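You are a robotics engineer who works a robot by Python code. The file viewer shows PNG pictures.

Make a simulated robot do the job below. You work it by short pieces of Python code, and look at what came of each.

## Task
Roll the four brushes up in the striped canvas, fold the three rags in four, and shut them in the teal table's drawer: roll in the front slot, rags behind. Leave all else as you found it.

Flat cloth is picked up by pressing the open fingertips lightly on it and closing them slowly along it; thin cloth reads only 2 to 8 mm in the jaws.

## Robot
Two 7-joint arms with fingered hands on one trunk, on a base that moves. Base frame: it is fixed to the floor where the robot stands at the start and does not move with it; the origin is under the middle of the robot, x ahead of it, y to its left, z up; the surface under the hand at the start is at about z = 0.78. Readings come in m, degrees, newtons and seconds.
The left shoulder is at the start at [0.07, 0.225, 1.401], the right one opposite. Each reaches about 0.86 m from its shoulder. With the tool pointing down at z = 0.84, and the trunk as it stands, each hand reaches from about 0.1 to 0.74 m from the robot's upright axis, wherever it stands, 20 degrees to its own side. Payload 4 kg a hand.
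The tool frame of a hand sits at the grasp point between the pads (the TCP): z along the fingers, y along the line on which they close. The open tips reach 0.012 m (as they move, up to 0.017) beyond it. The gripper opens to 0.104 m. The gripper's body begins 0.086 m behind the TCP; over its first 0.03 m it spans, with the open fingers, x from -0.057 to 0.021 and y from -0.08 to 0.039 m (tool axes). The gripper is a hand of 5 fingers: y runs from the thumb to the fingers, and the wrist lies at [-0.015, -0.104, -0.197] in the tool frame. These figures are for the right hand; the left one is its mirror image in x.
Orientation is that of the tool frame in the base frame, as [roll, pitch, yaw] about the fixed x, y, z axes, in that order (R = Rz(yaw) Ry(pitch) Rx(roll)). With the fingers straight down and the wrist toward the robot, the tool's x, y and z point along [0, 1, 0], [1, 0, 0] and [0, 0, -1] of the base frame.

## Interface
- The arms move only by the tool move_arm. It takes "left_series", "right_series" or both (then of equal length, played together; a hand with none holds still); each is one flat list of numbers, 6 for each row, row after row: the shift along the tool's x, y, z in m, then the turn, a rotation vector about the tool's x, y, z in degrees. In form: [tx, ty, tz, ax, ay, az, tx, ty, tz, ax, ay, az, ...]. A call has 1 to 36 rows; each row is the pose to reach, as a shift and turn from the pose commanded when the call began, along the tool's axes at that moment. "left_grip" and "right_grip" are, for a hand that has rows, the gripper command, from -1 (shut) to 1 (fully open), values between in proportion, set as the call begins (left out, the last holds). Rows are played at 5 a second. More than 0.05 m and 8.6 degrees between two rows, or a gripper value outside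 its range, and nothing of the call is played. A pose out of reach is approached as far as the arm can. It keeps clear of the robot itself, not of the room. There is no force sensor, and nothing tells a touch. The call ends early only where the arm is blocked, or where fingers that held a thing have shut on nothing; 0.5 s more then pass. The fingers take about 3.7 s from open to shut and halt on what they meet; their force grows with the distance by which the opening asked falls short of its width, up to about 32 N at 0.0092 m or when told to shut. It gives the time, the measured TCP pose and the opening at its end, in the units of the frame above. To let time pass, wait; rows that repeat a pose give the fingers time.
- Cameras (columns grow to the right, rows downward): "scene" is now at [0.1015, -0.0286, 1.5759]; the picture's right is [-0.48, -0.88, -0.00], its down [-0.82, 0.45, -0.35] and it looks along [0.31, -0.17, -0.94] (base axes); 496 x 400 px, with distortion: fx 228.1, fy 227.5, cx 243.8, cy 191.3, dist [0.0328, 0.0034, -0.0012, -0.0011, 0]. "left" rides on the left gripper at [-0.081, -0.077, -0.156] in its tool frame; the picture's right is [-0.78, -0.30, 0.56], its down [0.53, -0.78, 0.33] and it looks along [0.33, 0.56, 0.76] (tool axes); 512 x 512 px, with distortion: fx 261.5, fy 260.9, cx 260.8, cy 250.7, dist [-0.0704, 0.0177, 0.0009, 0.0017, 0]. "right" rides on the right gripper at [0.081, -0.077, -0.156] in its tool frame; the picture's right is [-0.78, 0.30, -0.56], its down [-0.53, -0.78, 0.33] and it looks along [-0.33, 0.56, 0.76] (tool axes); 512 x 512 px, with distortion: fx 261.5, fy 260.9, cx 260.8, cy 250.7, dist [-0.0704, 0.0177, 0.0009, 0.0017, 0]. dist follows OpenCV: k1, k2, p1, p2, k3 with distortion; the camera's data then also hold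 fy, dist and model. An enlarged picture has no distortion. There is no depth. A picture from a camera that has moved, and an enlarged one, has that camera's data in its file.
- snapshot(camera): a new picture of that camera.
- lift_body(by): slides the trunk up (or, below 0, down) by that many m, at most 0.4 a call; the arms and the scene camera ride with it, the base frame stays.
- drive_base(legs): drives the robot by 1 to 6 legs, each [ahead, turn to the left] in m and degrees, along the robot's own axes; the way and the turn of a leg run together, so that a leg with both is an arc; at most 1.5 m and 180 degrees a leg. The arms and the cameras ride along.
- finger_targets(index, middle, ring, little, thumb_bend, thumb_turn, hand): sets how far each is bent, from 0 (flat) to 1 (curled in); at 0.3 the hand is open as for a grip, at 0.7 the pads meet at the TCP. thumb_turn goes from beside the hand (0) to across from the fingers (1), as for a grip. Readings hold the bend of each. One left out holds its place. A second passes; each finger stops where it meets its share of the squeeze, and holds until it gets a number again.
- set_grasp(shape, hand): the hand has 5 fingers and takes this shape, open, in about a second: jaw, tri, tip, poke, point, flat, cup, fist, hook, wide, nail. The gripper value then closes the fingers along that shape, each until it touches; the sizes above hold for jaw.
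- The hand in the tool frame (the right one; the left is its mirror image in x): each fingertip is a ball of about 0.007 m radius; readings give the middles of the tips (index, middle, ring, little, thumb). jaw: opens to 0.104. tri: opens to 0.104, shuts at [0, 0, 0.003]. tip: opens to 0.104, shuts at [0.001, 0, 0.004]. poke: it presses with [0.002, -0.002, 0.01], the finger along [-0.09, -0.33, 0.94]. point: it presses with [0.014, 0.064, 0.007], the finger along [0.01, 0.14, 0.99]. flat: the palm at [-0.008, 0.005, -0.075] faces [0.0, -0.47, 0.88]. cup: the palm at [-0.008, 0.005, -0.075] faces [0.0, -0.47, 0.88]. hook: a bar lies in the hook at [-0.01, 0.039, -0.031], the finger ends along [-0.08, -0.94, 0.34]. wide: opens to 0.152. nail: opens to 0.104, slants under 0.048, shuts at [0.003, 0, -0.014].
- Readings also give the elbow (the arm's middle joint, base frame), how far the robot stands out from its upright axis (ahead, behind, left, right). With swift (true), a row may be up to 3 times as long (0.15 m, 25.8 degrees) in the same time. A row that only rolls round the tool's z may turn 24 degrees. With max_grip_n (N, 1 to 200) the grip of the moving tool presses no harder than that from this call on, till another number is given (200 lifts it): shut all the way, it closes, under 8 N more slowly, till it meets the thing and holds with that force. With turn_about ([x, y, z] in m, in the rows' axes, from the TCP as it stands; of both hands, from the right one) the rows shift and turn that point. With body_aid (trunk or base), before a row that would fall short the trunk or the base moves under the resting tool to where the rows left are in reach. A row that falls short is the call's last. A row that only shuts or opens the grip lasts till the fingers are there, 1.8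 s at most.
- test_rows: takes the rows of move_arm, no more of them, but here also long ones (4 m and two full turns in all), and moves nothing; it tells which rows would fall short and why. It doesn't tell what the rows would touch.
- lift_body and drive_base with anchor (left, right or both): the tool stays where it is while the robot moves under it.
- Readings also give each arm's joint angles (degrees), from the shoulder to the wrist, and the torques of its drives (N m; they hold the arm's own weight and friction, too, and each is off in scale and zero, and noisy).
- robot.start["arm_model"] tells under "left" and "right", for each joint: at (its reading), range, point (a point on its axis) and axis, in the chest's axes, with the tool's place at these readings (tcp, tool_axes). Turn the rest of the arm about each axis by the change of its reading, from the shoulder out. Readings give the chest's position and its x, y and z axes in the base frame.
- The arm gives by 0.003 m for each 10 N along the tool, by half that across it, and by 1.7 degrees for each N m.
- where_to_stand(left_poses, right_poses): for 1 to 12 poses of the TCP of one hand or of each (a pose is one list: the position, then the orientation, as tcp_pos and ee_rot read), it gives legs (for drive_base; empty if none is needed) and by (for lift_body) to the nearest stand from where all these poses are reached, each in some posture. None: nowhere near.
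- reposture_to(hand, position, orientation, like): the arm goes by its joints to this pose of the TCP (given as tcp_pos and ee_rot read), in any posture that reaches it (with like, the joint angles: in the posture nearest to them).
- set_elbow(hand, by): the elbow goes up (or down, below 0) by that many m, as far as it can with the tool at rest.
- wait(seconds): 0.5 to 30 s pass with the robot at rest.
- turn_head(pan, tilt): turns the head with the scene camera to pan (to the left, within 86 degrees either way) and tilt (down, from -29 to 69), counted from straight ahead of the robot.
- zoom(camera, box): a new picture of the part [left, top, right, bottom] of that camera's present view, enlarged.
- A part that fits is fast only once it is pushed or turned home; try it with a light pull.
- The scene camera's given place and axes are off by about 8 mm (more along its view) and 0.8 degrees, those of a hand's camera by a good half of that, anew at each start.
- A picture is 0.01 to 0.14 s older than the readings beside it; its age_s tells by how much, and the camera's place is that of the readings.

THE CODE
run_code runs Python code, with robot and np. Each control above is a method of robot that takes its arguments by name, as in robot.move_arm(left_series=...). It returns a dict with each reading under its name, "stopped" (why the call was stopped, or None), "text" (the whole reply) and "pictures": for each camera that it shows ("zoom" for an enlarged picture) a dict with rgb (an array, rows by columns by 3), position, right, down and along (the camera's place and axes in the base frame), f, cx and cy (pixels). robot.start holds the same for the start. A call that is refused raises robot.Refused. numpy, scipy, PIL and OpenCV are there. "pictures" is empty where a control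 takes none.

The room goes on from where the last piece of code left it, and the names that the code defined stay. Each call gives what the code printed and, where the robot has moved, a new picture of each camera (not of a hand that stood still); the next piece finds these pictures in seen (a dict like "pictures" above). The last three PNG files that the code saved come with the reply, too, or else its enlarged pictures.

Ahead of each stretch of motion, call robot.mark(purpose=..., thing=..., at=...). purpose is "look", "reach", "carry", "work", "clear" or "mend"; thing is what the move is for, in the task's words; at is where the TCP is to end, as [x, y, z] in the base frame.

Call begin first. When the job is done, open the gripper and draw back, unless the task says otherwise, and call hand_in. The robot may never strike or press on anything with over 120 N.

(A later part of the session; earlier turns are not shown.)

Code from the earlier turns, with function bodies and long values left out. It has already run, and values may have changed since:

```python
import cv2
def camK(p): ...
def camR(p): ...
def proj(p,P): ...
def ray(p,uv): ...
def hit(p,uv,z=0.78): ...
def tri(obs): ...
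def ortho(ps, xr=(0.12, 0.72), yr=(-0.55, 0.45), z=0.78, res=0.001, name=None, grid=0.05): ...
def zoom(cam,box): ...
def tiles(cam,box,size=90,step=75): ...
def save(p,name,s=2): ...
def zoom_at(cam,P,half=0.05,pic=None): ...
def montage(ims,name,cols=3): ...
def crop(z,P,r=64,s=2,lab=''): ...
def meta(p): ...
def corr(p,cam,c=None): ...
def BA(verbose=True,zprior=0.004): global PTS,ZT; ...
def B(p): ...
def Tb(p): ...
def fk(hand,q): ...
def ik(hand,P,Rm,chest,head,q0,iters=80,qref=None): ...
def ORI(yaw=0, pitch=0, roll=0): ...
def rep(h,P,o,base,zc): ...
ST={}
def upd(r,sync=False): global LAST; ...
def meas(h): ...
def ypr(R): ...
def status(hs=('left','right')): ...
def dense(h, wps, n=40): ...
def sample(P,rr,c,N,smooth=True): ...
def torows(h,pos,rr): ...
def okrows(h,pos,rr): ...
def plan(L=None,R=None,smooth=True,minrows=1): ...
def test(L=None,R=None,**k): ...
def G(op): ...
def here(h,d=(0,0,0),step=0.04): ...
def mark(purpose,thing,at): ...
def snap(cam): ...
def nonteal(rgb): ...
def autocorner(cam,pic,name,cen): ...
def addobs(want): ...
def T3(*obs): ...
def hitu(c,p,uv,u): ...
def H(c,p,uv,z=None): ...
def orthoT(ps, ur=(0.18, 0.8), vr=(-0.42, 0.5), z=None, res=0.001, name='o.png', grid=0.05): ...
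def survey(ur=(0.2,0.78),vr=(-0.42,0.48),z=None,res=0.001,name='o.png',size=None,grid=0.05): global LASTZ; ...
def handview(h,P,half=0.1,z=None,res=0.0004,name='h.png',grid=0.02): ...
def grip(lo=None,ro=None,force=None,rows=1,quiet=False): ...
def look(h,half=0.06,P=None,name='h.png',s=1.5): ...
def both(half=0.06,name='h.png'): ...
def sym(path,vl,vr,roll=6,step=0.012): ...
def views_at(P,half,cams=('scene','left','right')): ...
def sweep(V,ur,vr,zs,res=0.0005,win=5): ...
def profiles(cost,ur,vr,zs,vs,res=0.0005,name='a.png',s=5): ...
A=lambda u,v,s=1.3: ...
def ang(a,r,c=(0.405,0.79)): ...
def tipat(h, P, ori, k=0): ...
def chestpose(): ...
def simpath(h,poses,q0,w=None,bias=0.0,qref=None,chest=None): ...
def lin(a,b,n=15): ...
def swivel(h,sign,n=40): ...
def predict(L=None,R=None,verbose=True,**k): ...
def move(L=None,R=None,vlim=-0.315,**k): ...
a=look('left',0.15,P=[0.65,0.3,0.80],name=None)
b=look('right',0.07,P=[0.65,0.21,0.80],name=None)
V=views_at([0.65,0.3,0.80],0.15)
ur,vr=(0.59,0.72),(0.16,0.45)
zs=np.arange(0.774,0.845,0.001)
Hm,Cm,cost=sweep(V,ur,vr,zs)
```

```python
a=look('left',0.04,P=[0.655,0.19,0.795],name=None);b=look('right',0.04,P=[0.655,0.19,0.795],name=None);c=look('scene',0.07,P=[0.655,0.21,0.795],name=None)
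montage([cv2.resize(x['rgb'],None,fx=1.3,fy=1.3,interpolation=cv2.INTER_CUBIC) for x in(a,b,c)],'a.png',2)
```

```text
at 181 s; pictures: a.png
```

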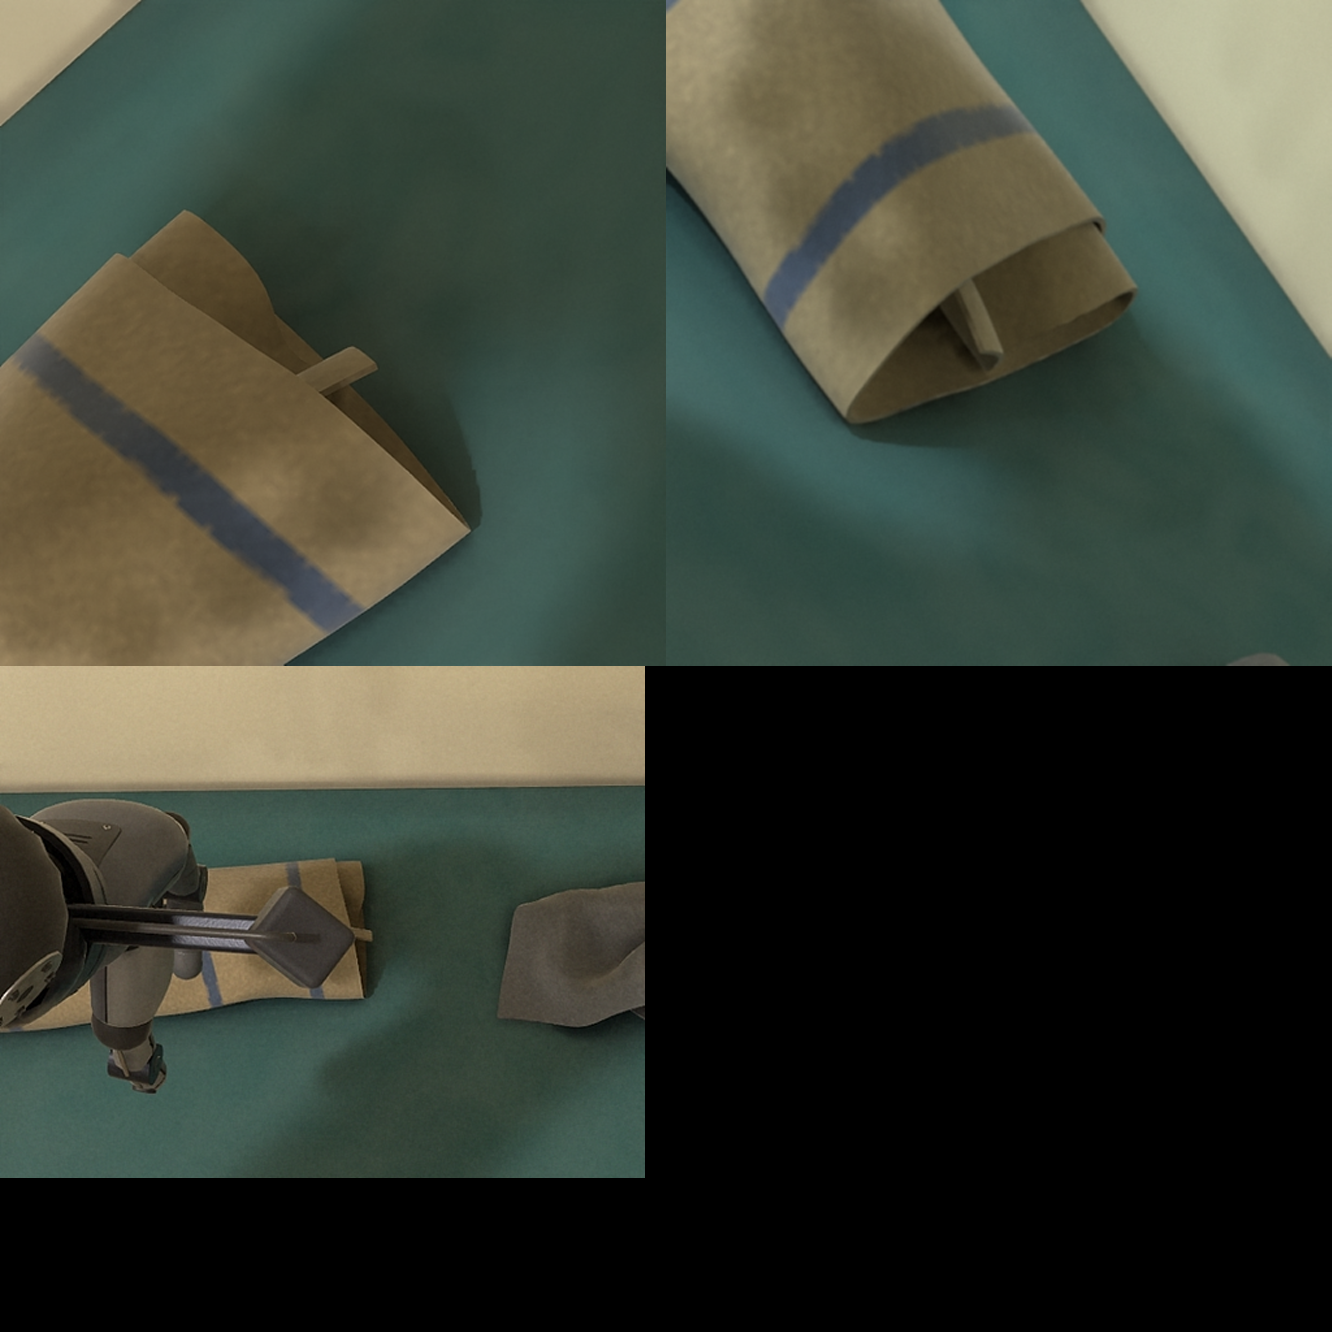

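```python
mark('mend','loose roll, to free its tail and roll it again',[0.648,0.30,0.81])
move(L=[([0.62,0.295,0.865],(0,-20,0),0.025),([0.645,0.30,0.838],(0,-25,0),0.015)],lo=0.076)
V=views_at([0.65,0.3,0.80],0.15)
ur,vr=(0.59,0.72),(0.16,0.45);zs=np.arange(0.774,0.845,0.001)
Hm,Cm,cost=sweep(V,ur,vr,zs)
profiles(cost,ur,vr,zs,(0.315,0.29,0.27,0.225),name='b.png');look('left',0.15);
```

```text
left tcp [0.6448 0.2982 0.8381] ypr [ -0.1 -24.9  -0.2] err mm [-0.2 -1.8  0.1] open 0.0769 q [ 20.  19. -36.  79. -18. -37.  54.] elb [0.19 0.46 1.01]
t 182.7 stopped None chest [-0.003   0.1345  1.3015]
at 183 s; pictures: scene, left, b.png, h.png
```

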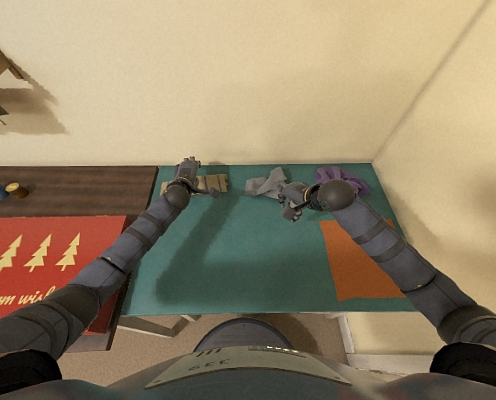

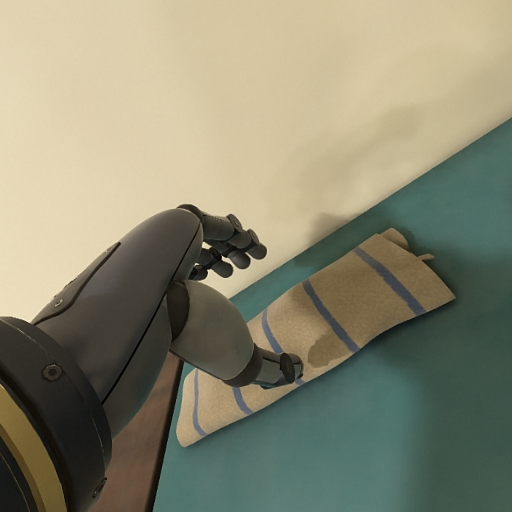

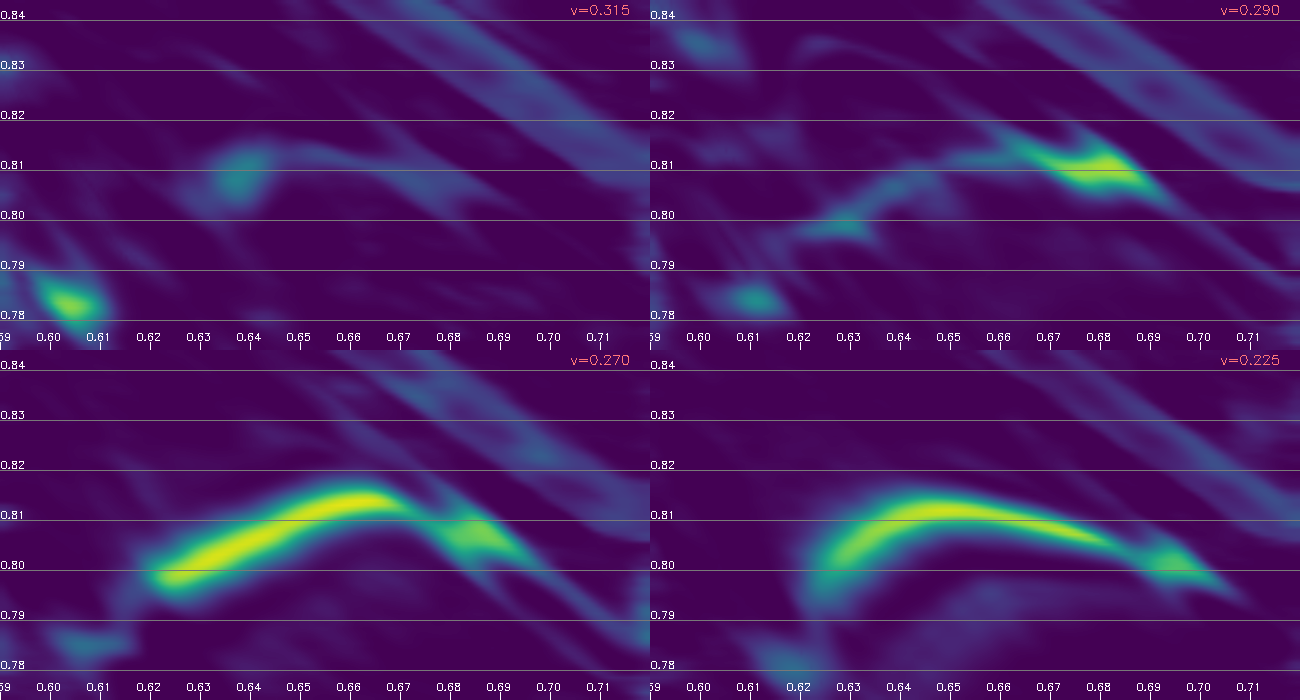

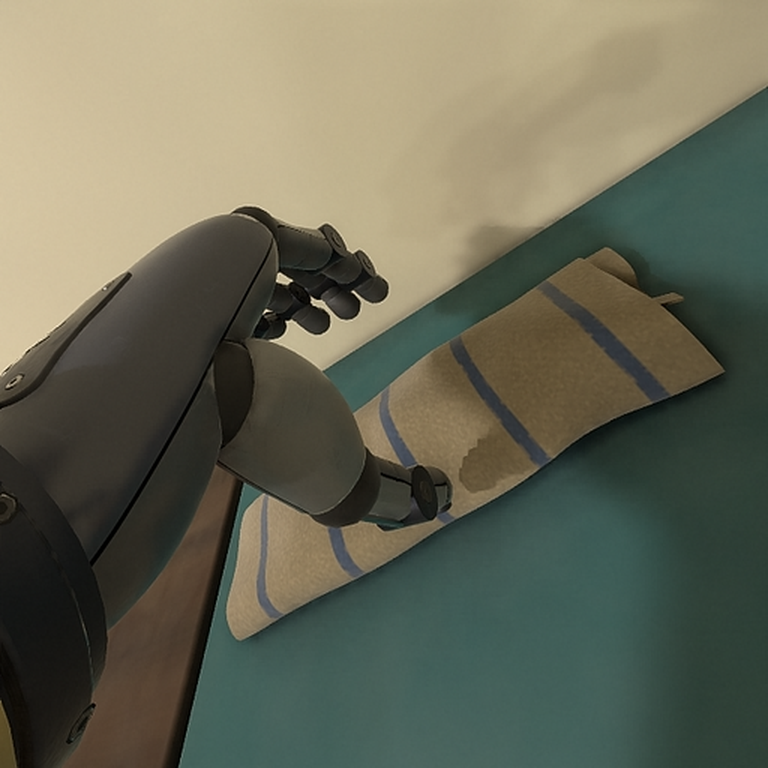

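```python
move(L=[([0.645,0.30,0.8075],(6,-20,0),0.012)])
grip(lo=0,force=8)
move(L=[([0.642,0.30,0.83],(5,-15,0),0.008),([0.62,0.295,0.86],(2,0,0),0.012)])
print(ST['left_fingertips'])
a=look('left',0.15,name=None);b=look('right',0.10,P=[0.62,0.22,0.83],name=None);montage([cv2.resize(x['rgb'],None,fx=1.4,fy=1.4,interpolation=cv2.INTER_CUBIC) for x in(a,b)],'a.png',2)
```

```text
left tcp [0.6448 0.2985 0.808 ] ypr [  6.2 -19.9  -0. ] err mm [-0.2 -1.5  0.5] open 0.0769 q [ 22.  14. -34.  73. -21. -41.  56.] elb [0.2  0.43 1.01]
t 183.8 stopped None chest [-0.0031  0.1343  1.3015]
left open 0.0 err [-0.6 -1.9  2.4] tips [[-5.7, 0.8, 4.0], [10.9, 3.6, 4.3], [26.9, 0.5, 0.2], [42.6, 1.9, -12.1], [-0.2, -11.9, 3.4]] t 187.3
left tcp [0.6201 0.2934 0.8603] ypr [2.1 0.1 0. ] err mm [ 0.1 -1.6  0.3] open 0.0 q [ 31.  19. -36.  81.  11. -66.  36.] elb [0.24 0.45 1.04]
t 189.5 stopped None chest [-0.0028  0.1346  1.3018]
[[-0.0056, 0.0003, 0.0031], [0.0108, 0.0006, 0.0034], [0.0269, 0.0005, 0.0002], [0.0426, 0.0019, -0.0121], [0.0, -0.0128, 0.0031]]
at 190 s; pictures: scene, left, a.png
```

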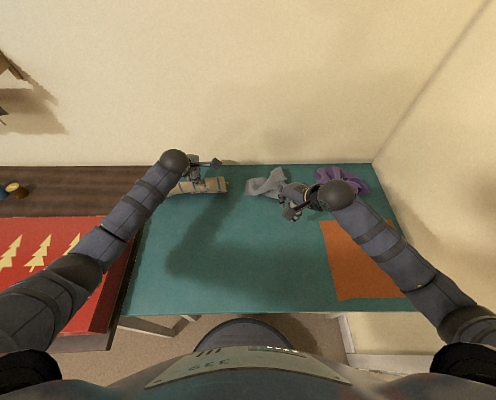

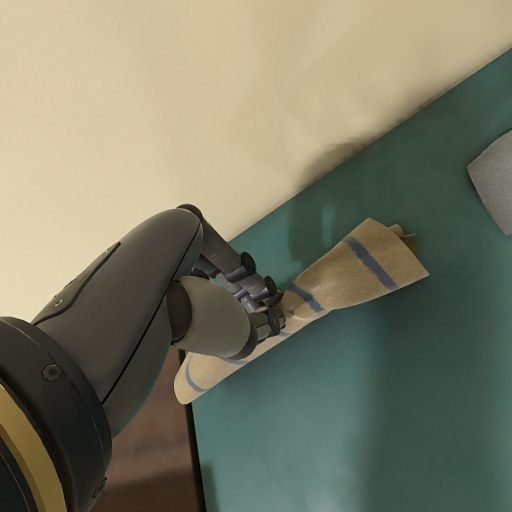

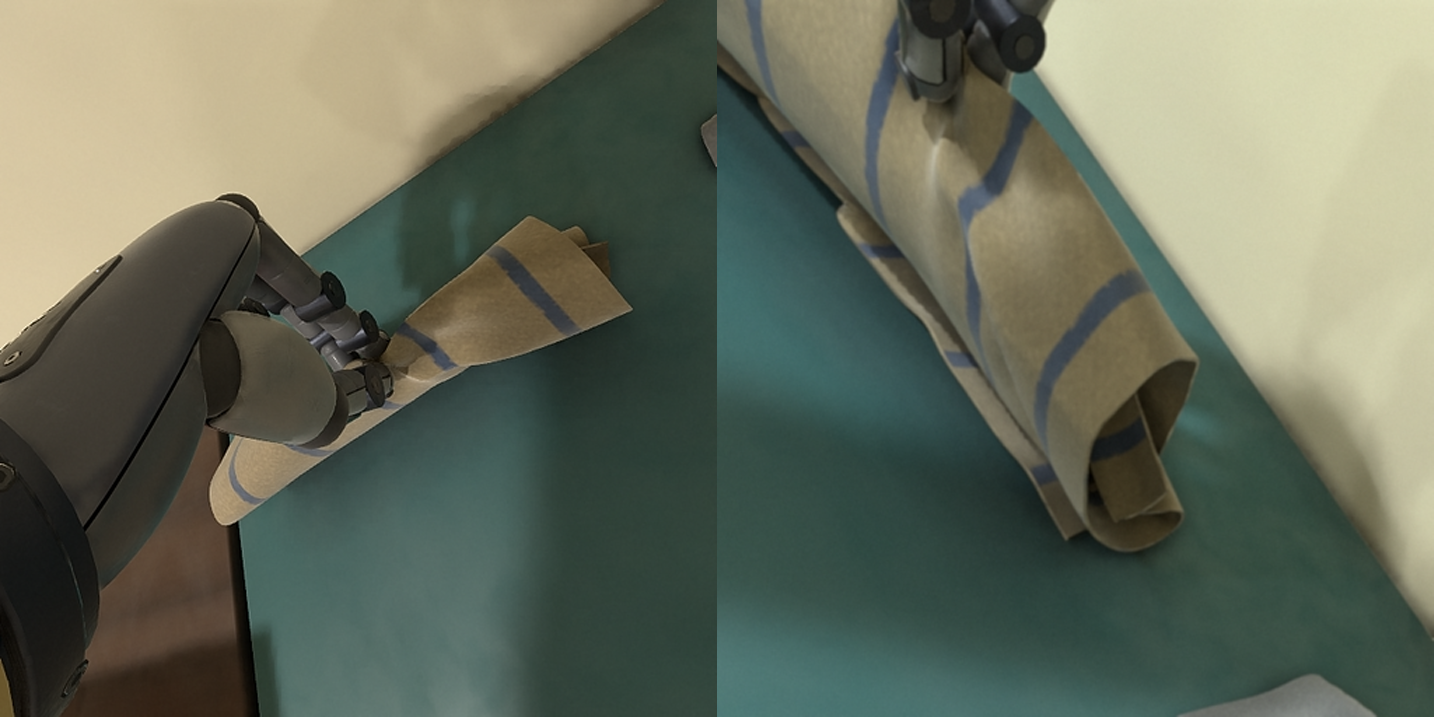

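```python
print('tail corner',H('right',b,((1067-717)/1.4,541/1.4)),H('right',b,((925-717)/1.4,322/1.4)),H('right',b,((840-717)/1.4,208/1.4),0.787))
for z in(0.785,0.795): print('sling',H('right',b,((1125-717)/1.4,551/1.4),z),H('right',b,((1182-717)/1.4,516/1.4),z+0.01))
c=look('scene',0.16,P=[0.62,0.3,0.80],name='b.png',s=2.4)
look('right',0.2,P=[0.62,0.3,0.81],name='a.png',s=2);
```

```text
tail corner [[0.6154 0.1978 0.7817]] [[0.6215 0.2863 0.7817]] [[0.6154 0.3261 0.787 ]]
sling [[0.6321 0.1868 0.785 ]] [[0.6557 0.1876 0.795 ]]
sling [[0.622  0.1809 0.795 ]] [[0.6442 0.1814 0.805 ]]
at 190 s; pictures: b.png, a.png
```

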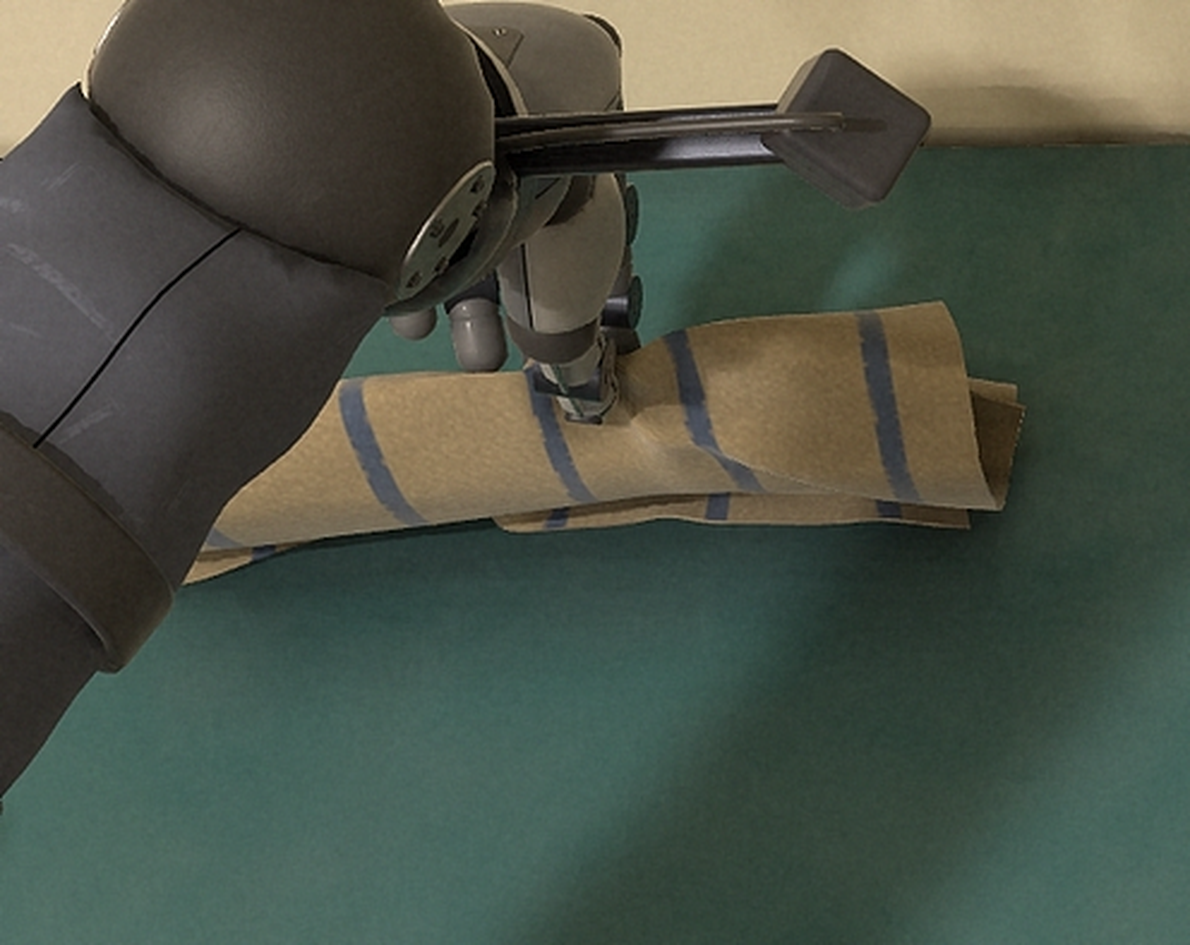

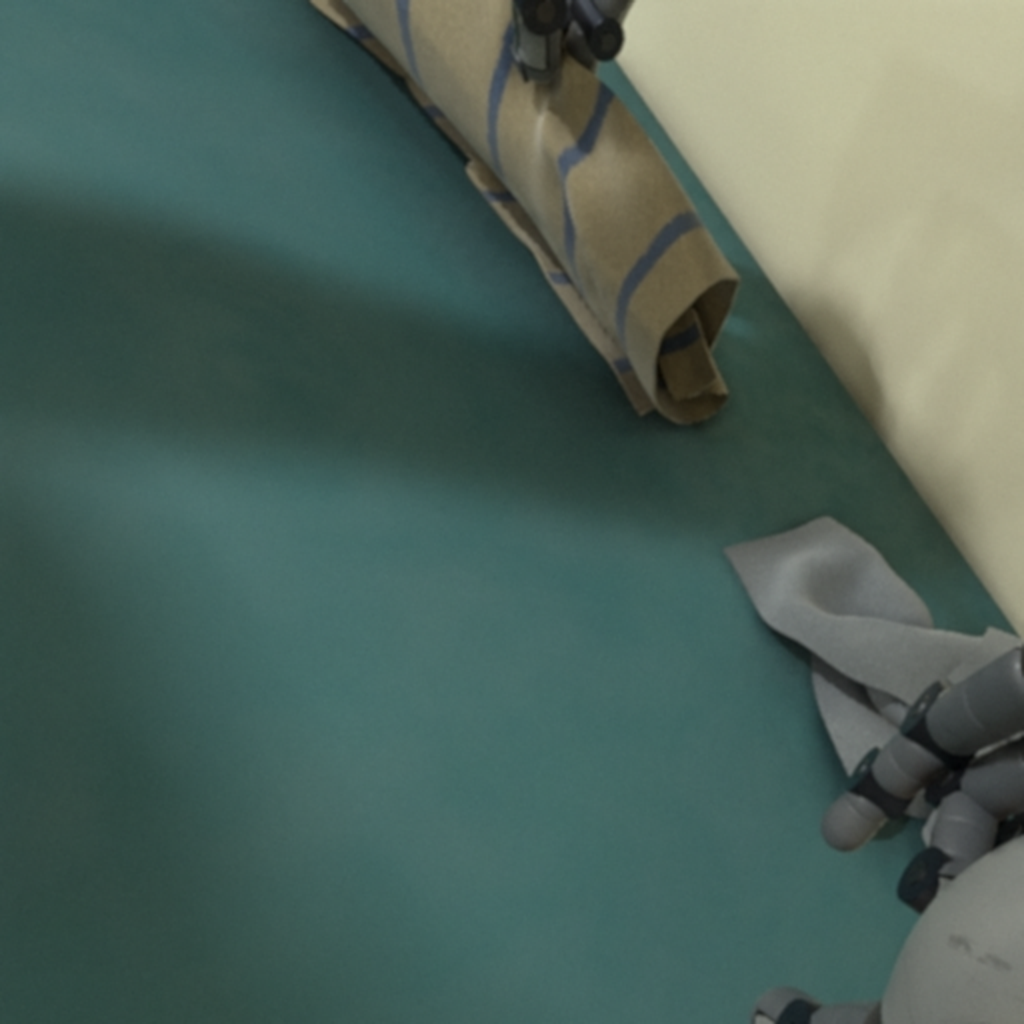

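```python
move(L=[([0.66,0.295,0.856],(2,-8,0),0.012),([0.70,0.297,0.835],(2,-18,0),0.01),([0.72,0.297,0.808],(2,-25,0),0.008)])
look('right',0.16,P=[0.66,0.28,0.80],name='a.png',s=1.6);survey((0.52,0.78),(0.12,0.47),z=0.782,res=0.0005);
```

```text
left tcp [0.7202 0.2962 0.8078] ypr [  2.2 -24.9  -0.2] err mm [ 0.2 -0.8 -0.2] open 0.0 q [ 32.   7. -30.  50. -27. -24.  56.] elb [0.26 0.39 1.03]
t 193.8 stopped None chest [-0.0032  0.1343  1.3018]
at 194 s; pictures: scene, left, a.png, o.png
```

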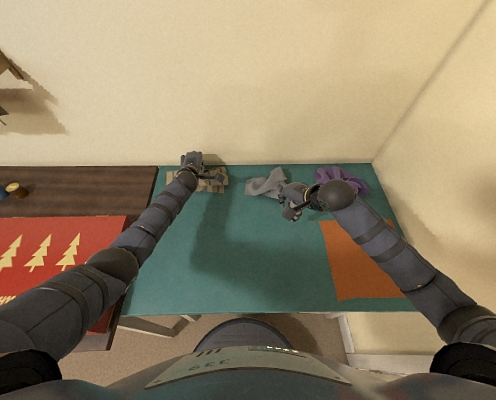

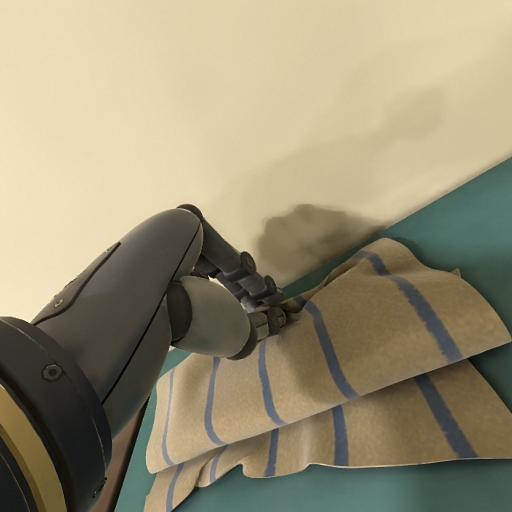

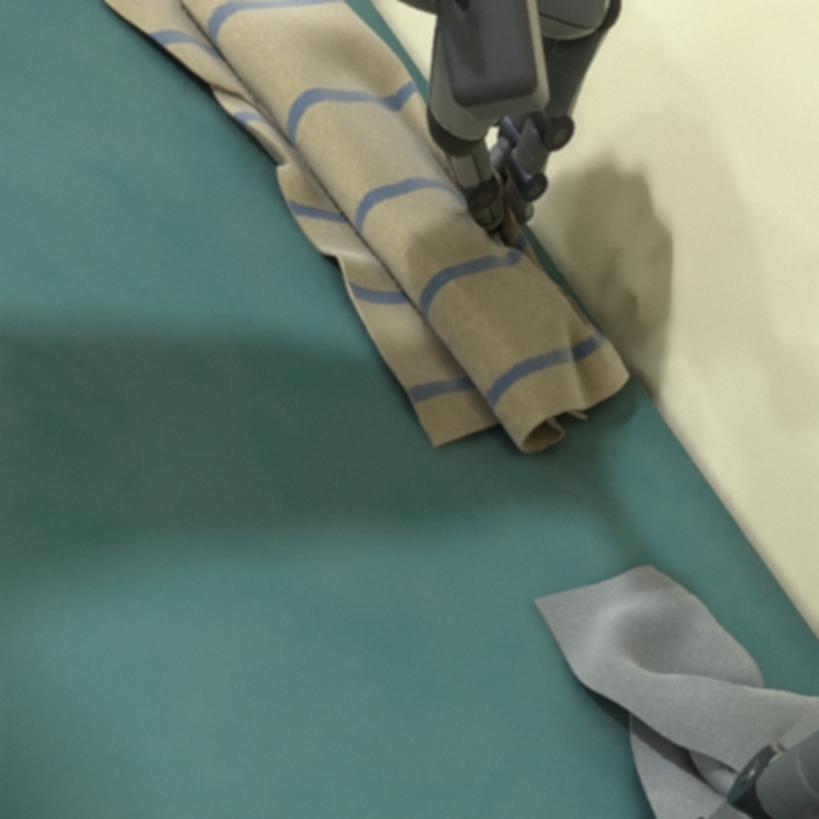

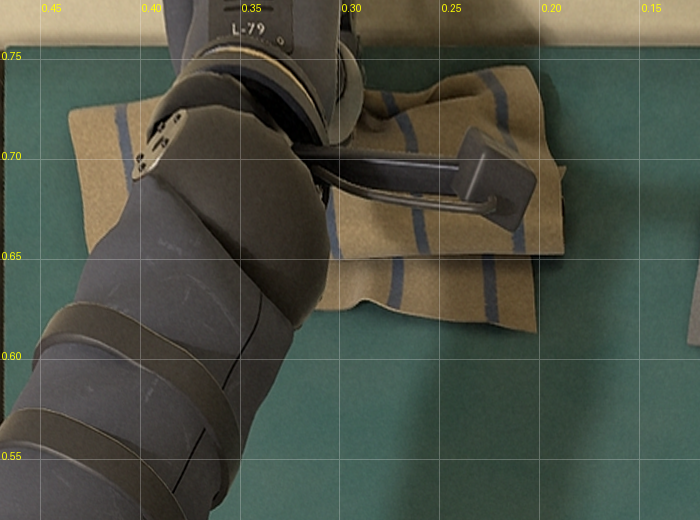

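```python
grip(lo=0.024,quiet=True)
upd(robot.set_grasp(shape='jaw',hand='right'))
Lw=[([0.712,0.298,0.835],(2,-25,0),0.015),([0.65,0.36,0.87],(-40,-10,10),0.03),([0.61,0.39,0.825],(-85,-1,20),0.025)]
Rw=[([0.49,0.04,0.885],(35,2,0),0.03),([0.57,0.18,0.87],(70,0,-14),0.03),([0.622,0.228,0.825],(85,-1,-22),0.025)]
predict(Lw,Rw);t=test(Lw,Rw)
L2=Lw+[([0.61,0.39,0.792],(-85,-1,20)),([0.59,0.37,1.09],(-85,-1,50))];R2=Rw+[([0.624,0.228,0.792],(85,-1,-22)),([0.59,0.23,1.09],(85,-1,-50))]
predict(L2,R2);t=test(L2,R2)
```

```text
left end q [  50.   41.  -71.   59.  112.  -43. -100.] elbow end [0.27 0.56 1.14] v range [0.395 0.58 ] zmin 1.03 wrist v min 0.306 wrist zmin 0.949
right end q [ 47.  -3. -57.  45.  58. -40. -64.] elbow end [ 0.31 -0.06  1.08] v range [-0.246 -0.057] zmin 1.025 wrist v min -0.056 wrist zmin 1.012
rows 15 every row is in reach
left fingertips at the last pose, as now bent (base frame): [[0.661, 0.262, 0.82], [0.677, 0.261, 0.825], [0.69, 0.26, 0.835], [0.701, 0.256, 0.851], [0.669, 0.3, 0.822]]
right fingertips at the last pose, as now bent (base frame): [[0.661, 0.178, 0.822], [0.677, 0.174, 0.827], [0.69, 0.169, 0.836], [0.696, 0.163, 0.858], [0.637, 0.063, 0.823]]
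left end q [ 62.  68. -70. 111.  74. -28. -58.] elbow end [0.2  0.66 1.24] v range [0.393 0.657] zmin 1.029 wrist v min 0.306 wrist zmin 0.946
right end q [ 46.   6. -52. 100.  21. -65. -38.] elbow end [ 0.31 -0.11  1.08] v range [-0.248 -0.036] zmin 1.025 wrist v min -0.059 wrist zmin 0.976
rows 44 every row is in reach
left fingertips at the last pose, as now bent (base frame): [[0.641, 0.245, 1.083], [0.652, 0.244, 1.096], [0.66, 0.244, 1.111], [0.661, 0.241, 1.131], [0.648, 0.284, 1.088]]
right fingertips at the last pose, as now bent (base frame): [[0.632, 0.185, 1.085], [0.643, 0.182, 1.097], [0.651, 0.178, 1.112], [0.646, 0.175, 1.135], [0.606, 0.071, 1.088]]
at 196 s; pictures: scene, right, left
```

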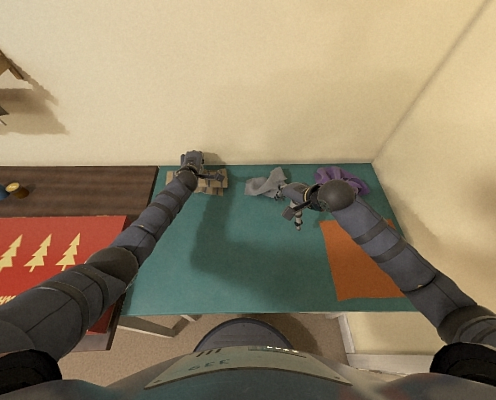

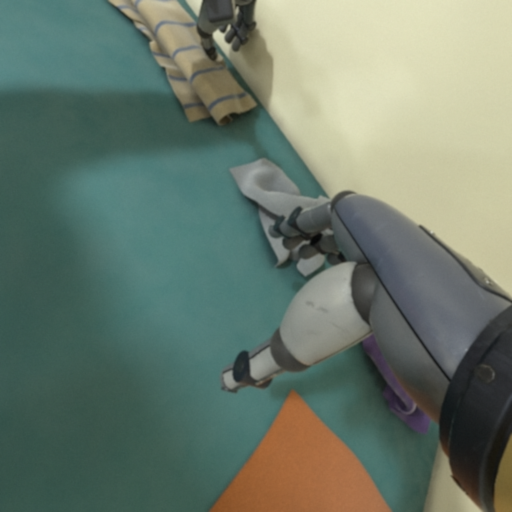

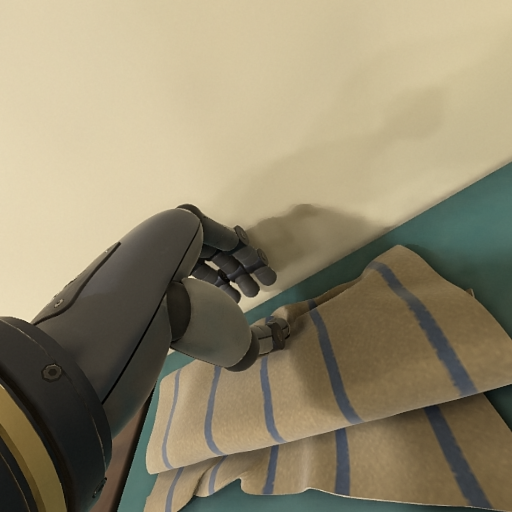

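```python
mark('mend','corners of the canvas tail',[0.622,0.228,0.792])
move(L=Lw,R=Rw,lo=0.036,ro=0.036)
handview('left',[0.62,0.385,0.782],0.075,name='a.png');handview('right',[0.62,0.235,0.782],0.075,name='b.png');both(0.1)
```

```text
left tcp [0.6098 0.3888 0.825 ] ypr [-85.1  -1.2  20. ] err mm [-0.2 -1.2  0. ] open 0.0375 q [ 49.  41. -69.  60. 109. -44. -99.] elb [0.27 0.56 1.13]
right tcp [0.6212 0.2287 0.8255] ypr [ 85.1  -1.1 -22.1] err mm [-0.8  0.7  0.5] open 0.0363 q [ 48.  -2. -61.  46.  60. -38. -62.] elb [ 0.32 -0.06  1.09]
t 199.5 stopped None chest [-0.003   0.1346  1.3016]
at 200 s; pictures: scene, right, left, a.png, b.png, h.png
```

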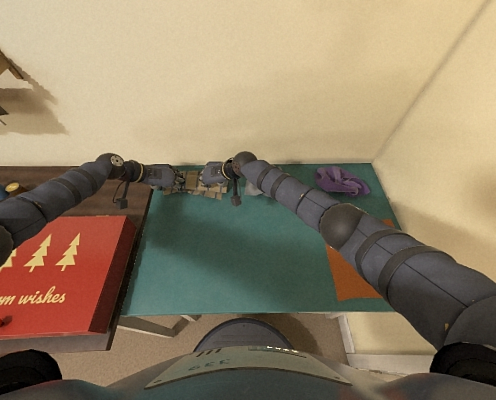

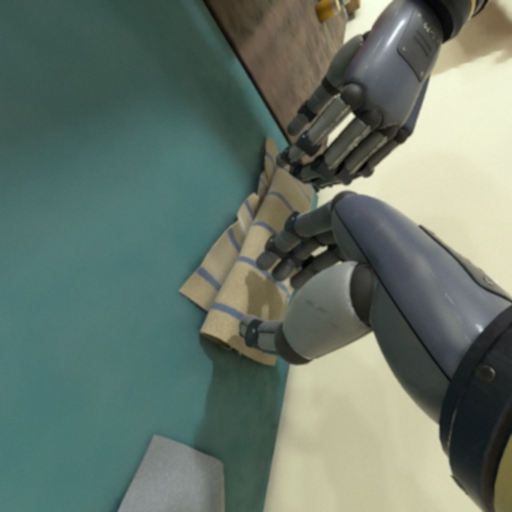

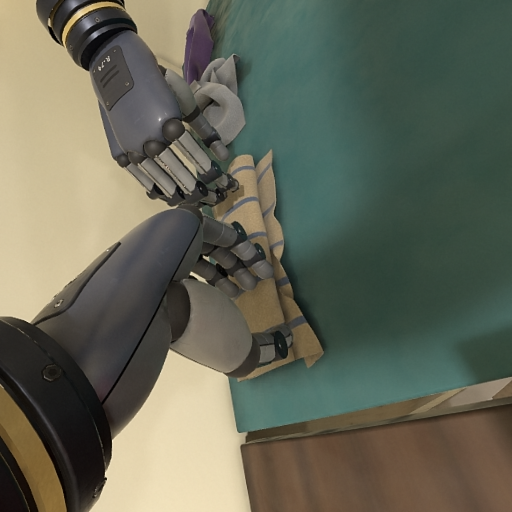

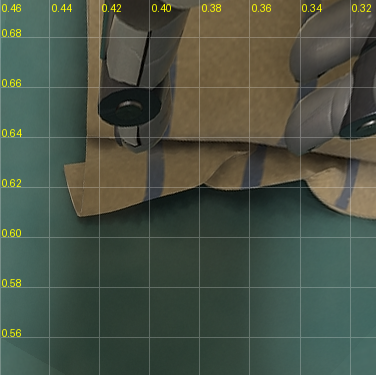

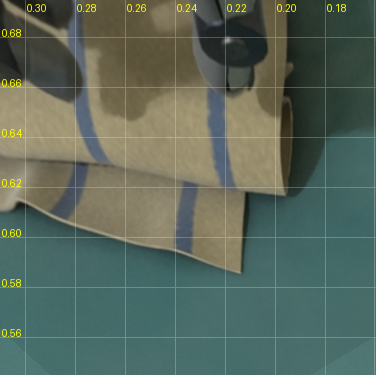

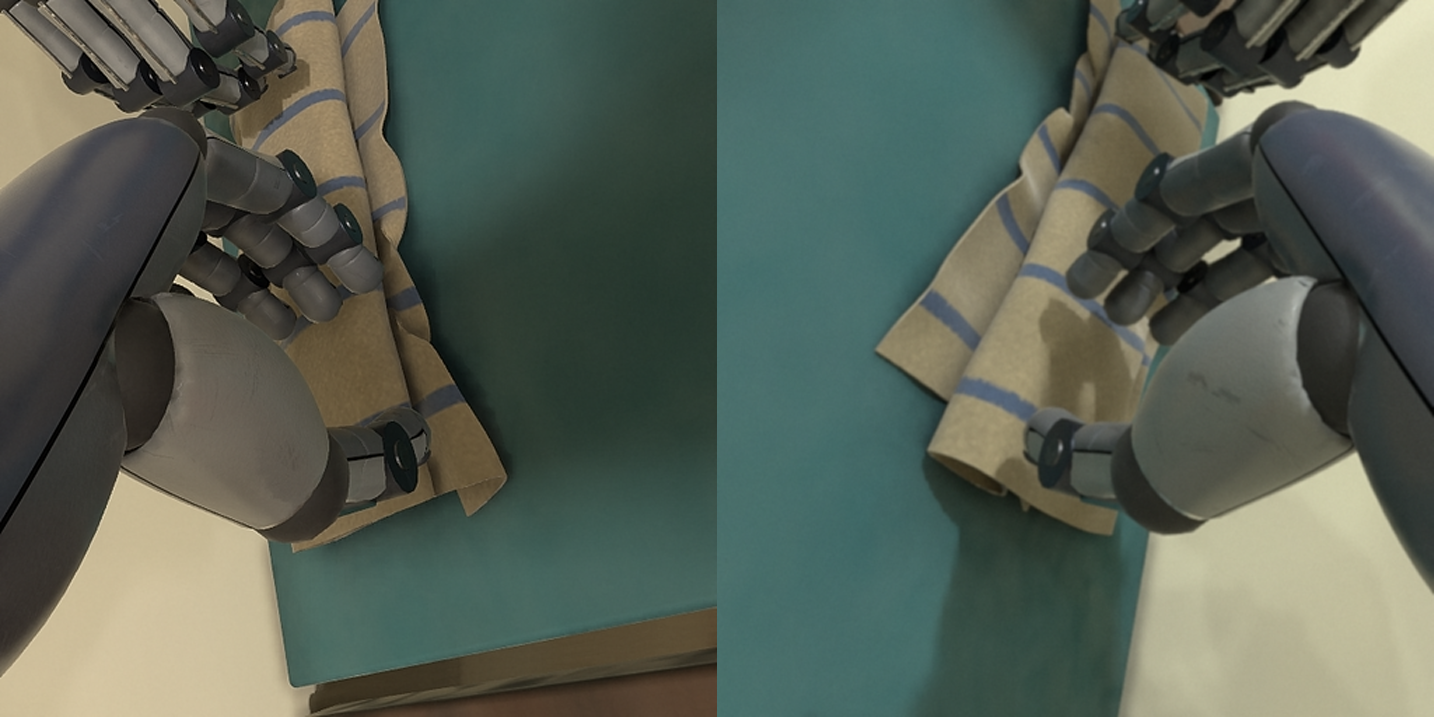

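```python
upd(robot.set_grasp(shape='tip',hand='right'));upd(robot.set_grasp(shape='tip',hand='left'))
move(L=[([0.618,0.396,0.82],(-80,-1,20),0.01)],R=[([0.602,0.244,0.82],(75,-1,-20),0.01)],lo=0.036,ro=0.036,minrows=11)
handview('left',[0.62,0.385,0.782],0.075,name='a.png');handview('right',[0.62,0.235,0.782],0.075,name='b.png');print(ST['left_fingertips'],ST['right_fingertips'])
```

```text
left tcp [0.6182 0.3954 0.8198] ypr [-79.9  -1.1  19.8] err mm [ 0.2 -0.6 -0.2] open 0.0357 q [ 50.  41. -71.  59. 110. -40. -95.] elb [0.27 0.56 1.14]
right tcp [0.6018 0.2452 0.8203] ypr [ 75.3  -1.1 -20.3] err mm [-0.2  1.2  0.3] open 0.0353 q [ 48.  -1. -70.  51.  47. -36. -33.] elb [ 0.32 -0.07  1.09]
t 205.2 stopped None chest [-0.003   0.1346  1.3014]
[[-0.0014, 0.0257, 0.0036], [0.0089, -0.0049, -0.0482], [0.0252, -0.0068, -0.0557], [0.0368, -0.0078, -0.0617], [-0.0004, -0.0256, 0.0037]] [[-0.0006, 0.0256, 0.0045], [-0.0096, -0.0045, -0.0464], [-0.0254, -0.0069, -0.0555], [-0.0353, -0.0077, -0.0619], [0.0001, -0.0259, 0.003]]
at 205 s; pictures: scene, right, left, a.png, b.png
```

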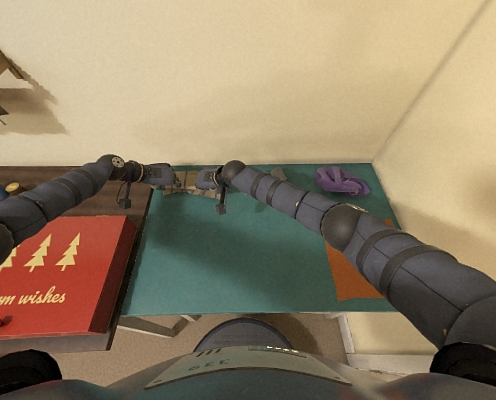

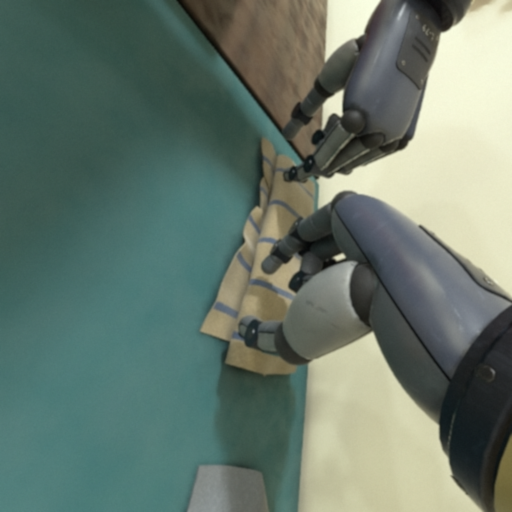

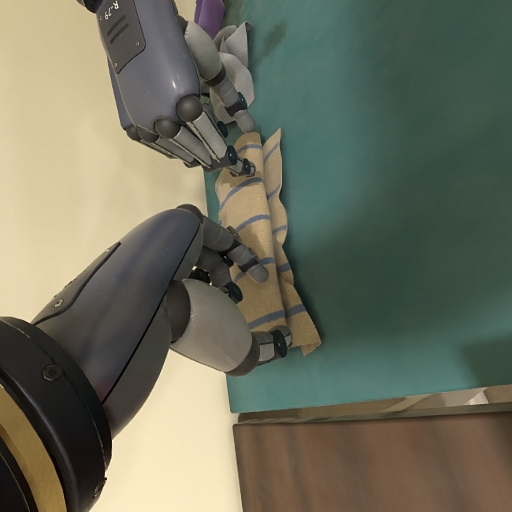

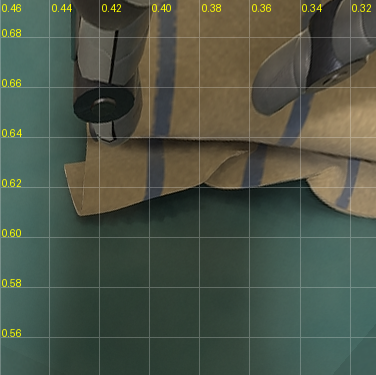

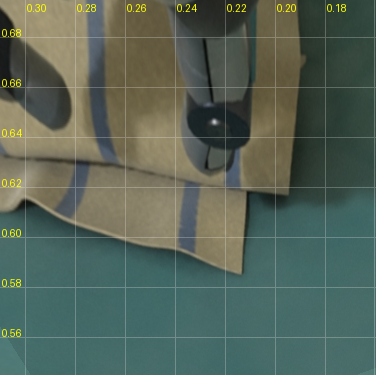

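```python
move(L=[([0.6235,0.3955,0.7918],(-80,-1,20),0.01)],R=[([0.604,0.2435,0.7918],(74,-1,-20),0.01)])
grip(lo=0,ro=0,force=10)
mark('mend','unroll the canvas and lay it flat again',[0.59,0.23,1.05])
move(L=[([0.61,0.397,0.83],(-83,-1,22),0.01),([0.60,0.398,0.88],(-85,-1,26),0.012)],R=[([0.598,0.238,0.83],(79,-1,-22),0.01),([0.595,0.232,0.88],(83,-1,-26),0.012)])
print(ST['left_fingertips'],ST['right_fingertips']);both(0.13)
```

```text
left tcp [0.6232 0.3945 0.7933] ypr [-79.9  -1.1  19.9] err mm [-0.3 -1.   1.5] open 0.036 q [  48.   36.  -69.   50.  112.  -40. -102.] elb [0.28 0.54 1.12]
right tcp [0.603  0.2441 0.7927] ypr [ 74.2  -1.  -20.2] err mm [-1.   0.6  0.9] open 0.0357 q [ 50.  -3. -77.  44.  53. -29. -33.] elb [ 0.32 -0.05  1.09]
t 206.4 stopped None chest [-0.0038  0.1344  1.3014]
left open 0.0 err [ 0.6 -2.3  2.7] tips [[-1.1, 9.4, 5.0], [8.8, -4.2, -52.1], [24.6, -6.2, -59.6], [34.8, -8.3, -65.8], [1.2, -5.4, 3.5]] t 208.9
right open 0.0 err [-0.8  0.6  1.3] tips [[2.1, 3.6, 4.2], [-9.1, -2.3, -52.3], [-24.5, -7.5, -61.6], [-36.7, -7.0, -66.1], [-1.1, -8.9, 4.5]] t 208.9
left tcp [0.6004 0.3975 0.8798] ypr [-84.8  -1.   25.7] err mm [ 0.4 -0.5 -0.2] open 0.0 q [ 50.  51. -70.  76. 105. -38. -91.] elb [0.24 0.6  1.16]
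right tcp [0.5943 0.2328 0.8803] ypr [ 83.1  -1.  -26. ] err mm [-0.7  0.8  0.3] open 0.0 q [ 56.   8. -81.  69.  50. -37. -28.] elb [ 0.34 -0.12  1.12]
t 211.5 stopped None chest [-0.0028  0.1346  1.3019]
[[-0.001, 0.0076, 0.0048], [0.0094, -0.0015, -0.059], [0.0252, -0.0041, -0.0647], [0.0372, -0.006, -0.0707], [0.0012, -0.0054, 0.0035]] [[0.0038, 0.0048, 0.0047], [-0.0094, -0.0026, -0.0586], [-0.0254, -0.0038, -0.0655], [-0.0373, -0.0053, -0.0707], [0.0002, -0.0066, 0.0041]]
at 212 s; pictures: scene, right, left, h.png
```

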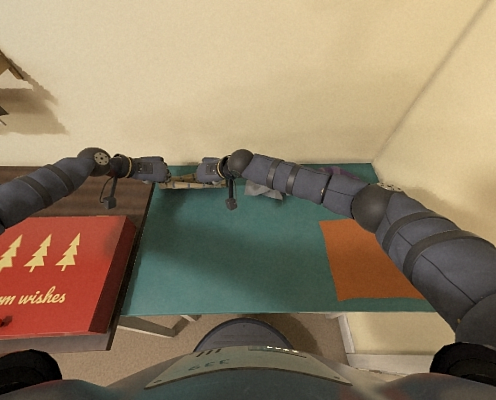

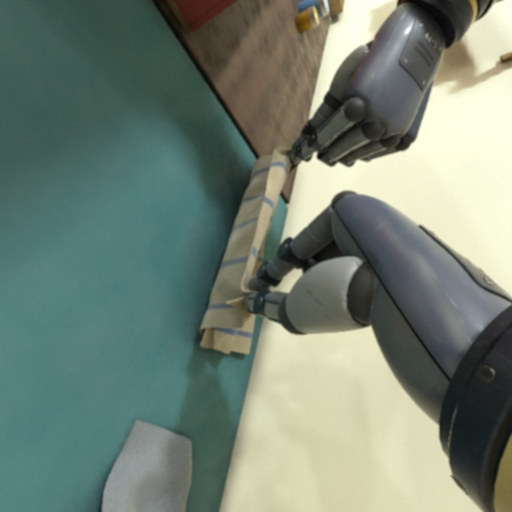

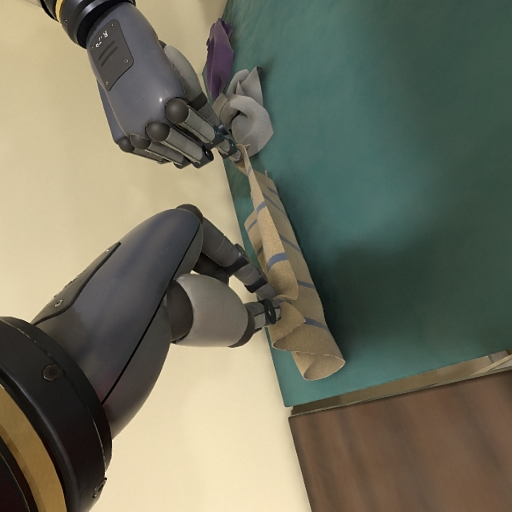

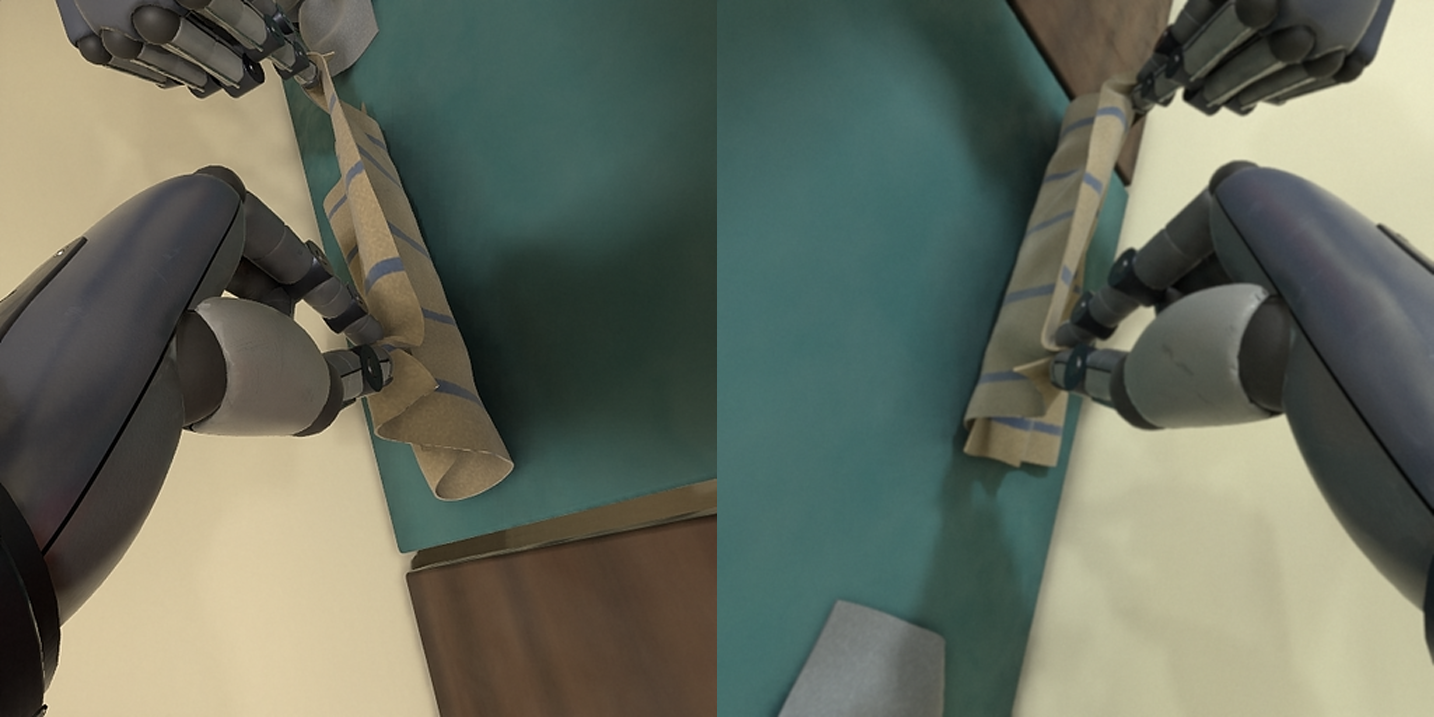

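```python
move(L=[([0.595,0.397,0.99],(-87,-1,36),0.014)],R=[([0.595,0.228,0.99],(87,-1,-36),0.014)])
print(ST['left_fingertips'][0],ST['left_fingertips'][4],ST['right_fingertips'][0],ST['right_fingertips'][4])
def both2(P,half,name='h.png'):
    montage([cv2.resize(look(h,half,P=P,name=None)['rgb'],None,fx=1.4,fy=1.4,interpolation=cv2.INTER_CUBIC) for h in('left','right')],name,2)
both2([0.62,0.31,0.85],0.2)
```

```text
left tcp [0.5959 0.3961 0.9897] ypr [-86.9  -1.2  35.9] err mm [ 0.9 -0.9 -0.3] open 0.0 q [ 55.  62. -69.  94.  98. -35. -82.] elb [0.22 0.64 1.21]
right tcp [0.594  0.2287 0.9905] ypr [ 87.2  -1.1 -36. ] err mm [-1.   0.7  0.5] open 0.0 q [ 63.  15. -79.  87.  43. -45. -22.] elb [ 0.36 -0.16  1.16]
t 214.3 stopped None chest [-0.0027  0.1347  1.3012]
[-0.001, 0.0076, 0.0048] [0.0012, -0.0054, 0.0035] [0.0038, 0.0048, 0.0047] [0.0002, -0.0066, 0.0041]
at 215 s; pictures: scene, right, left, h.png
```

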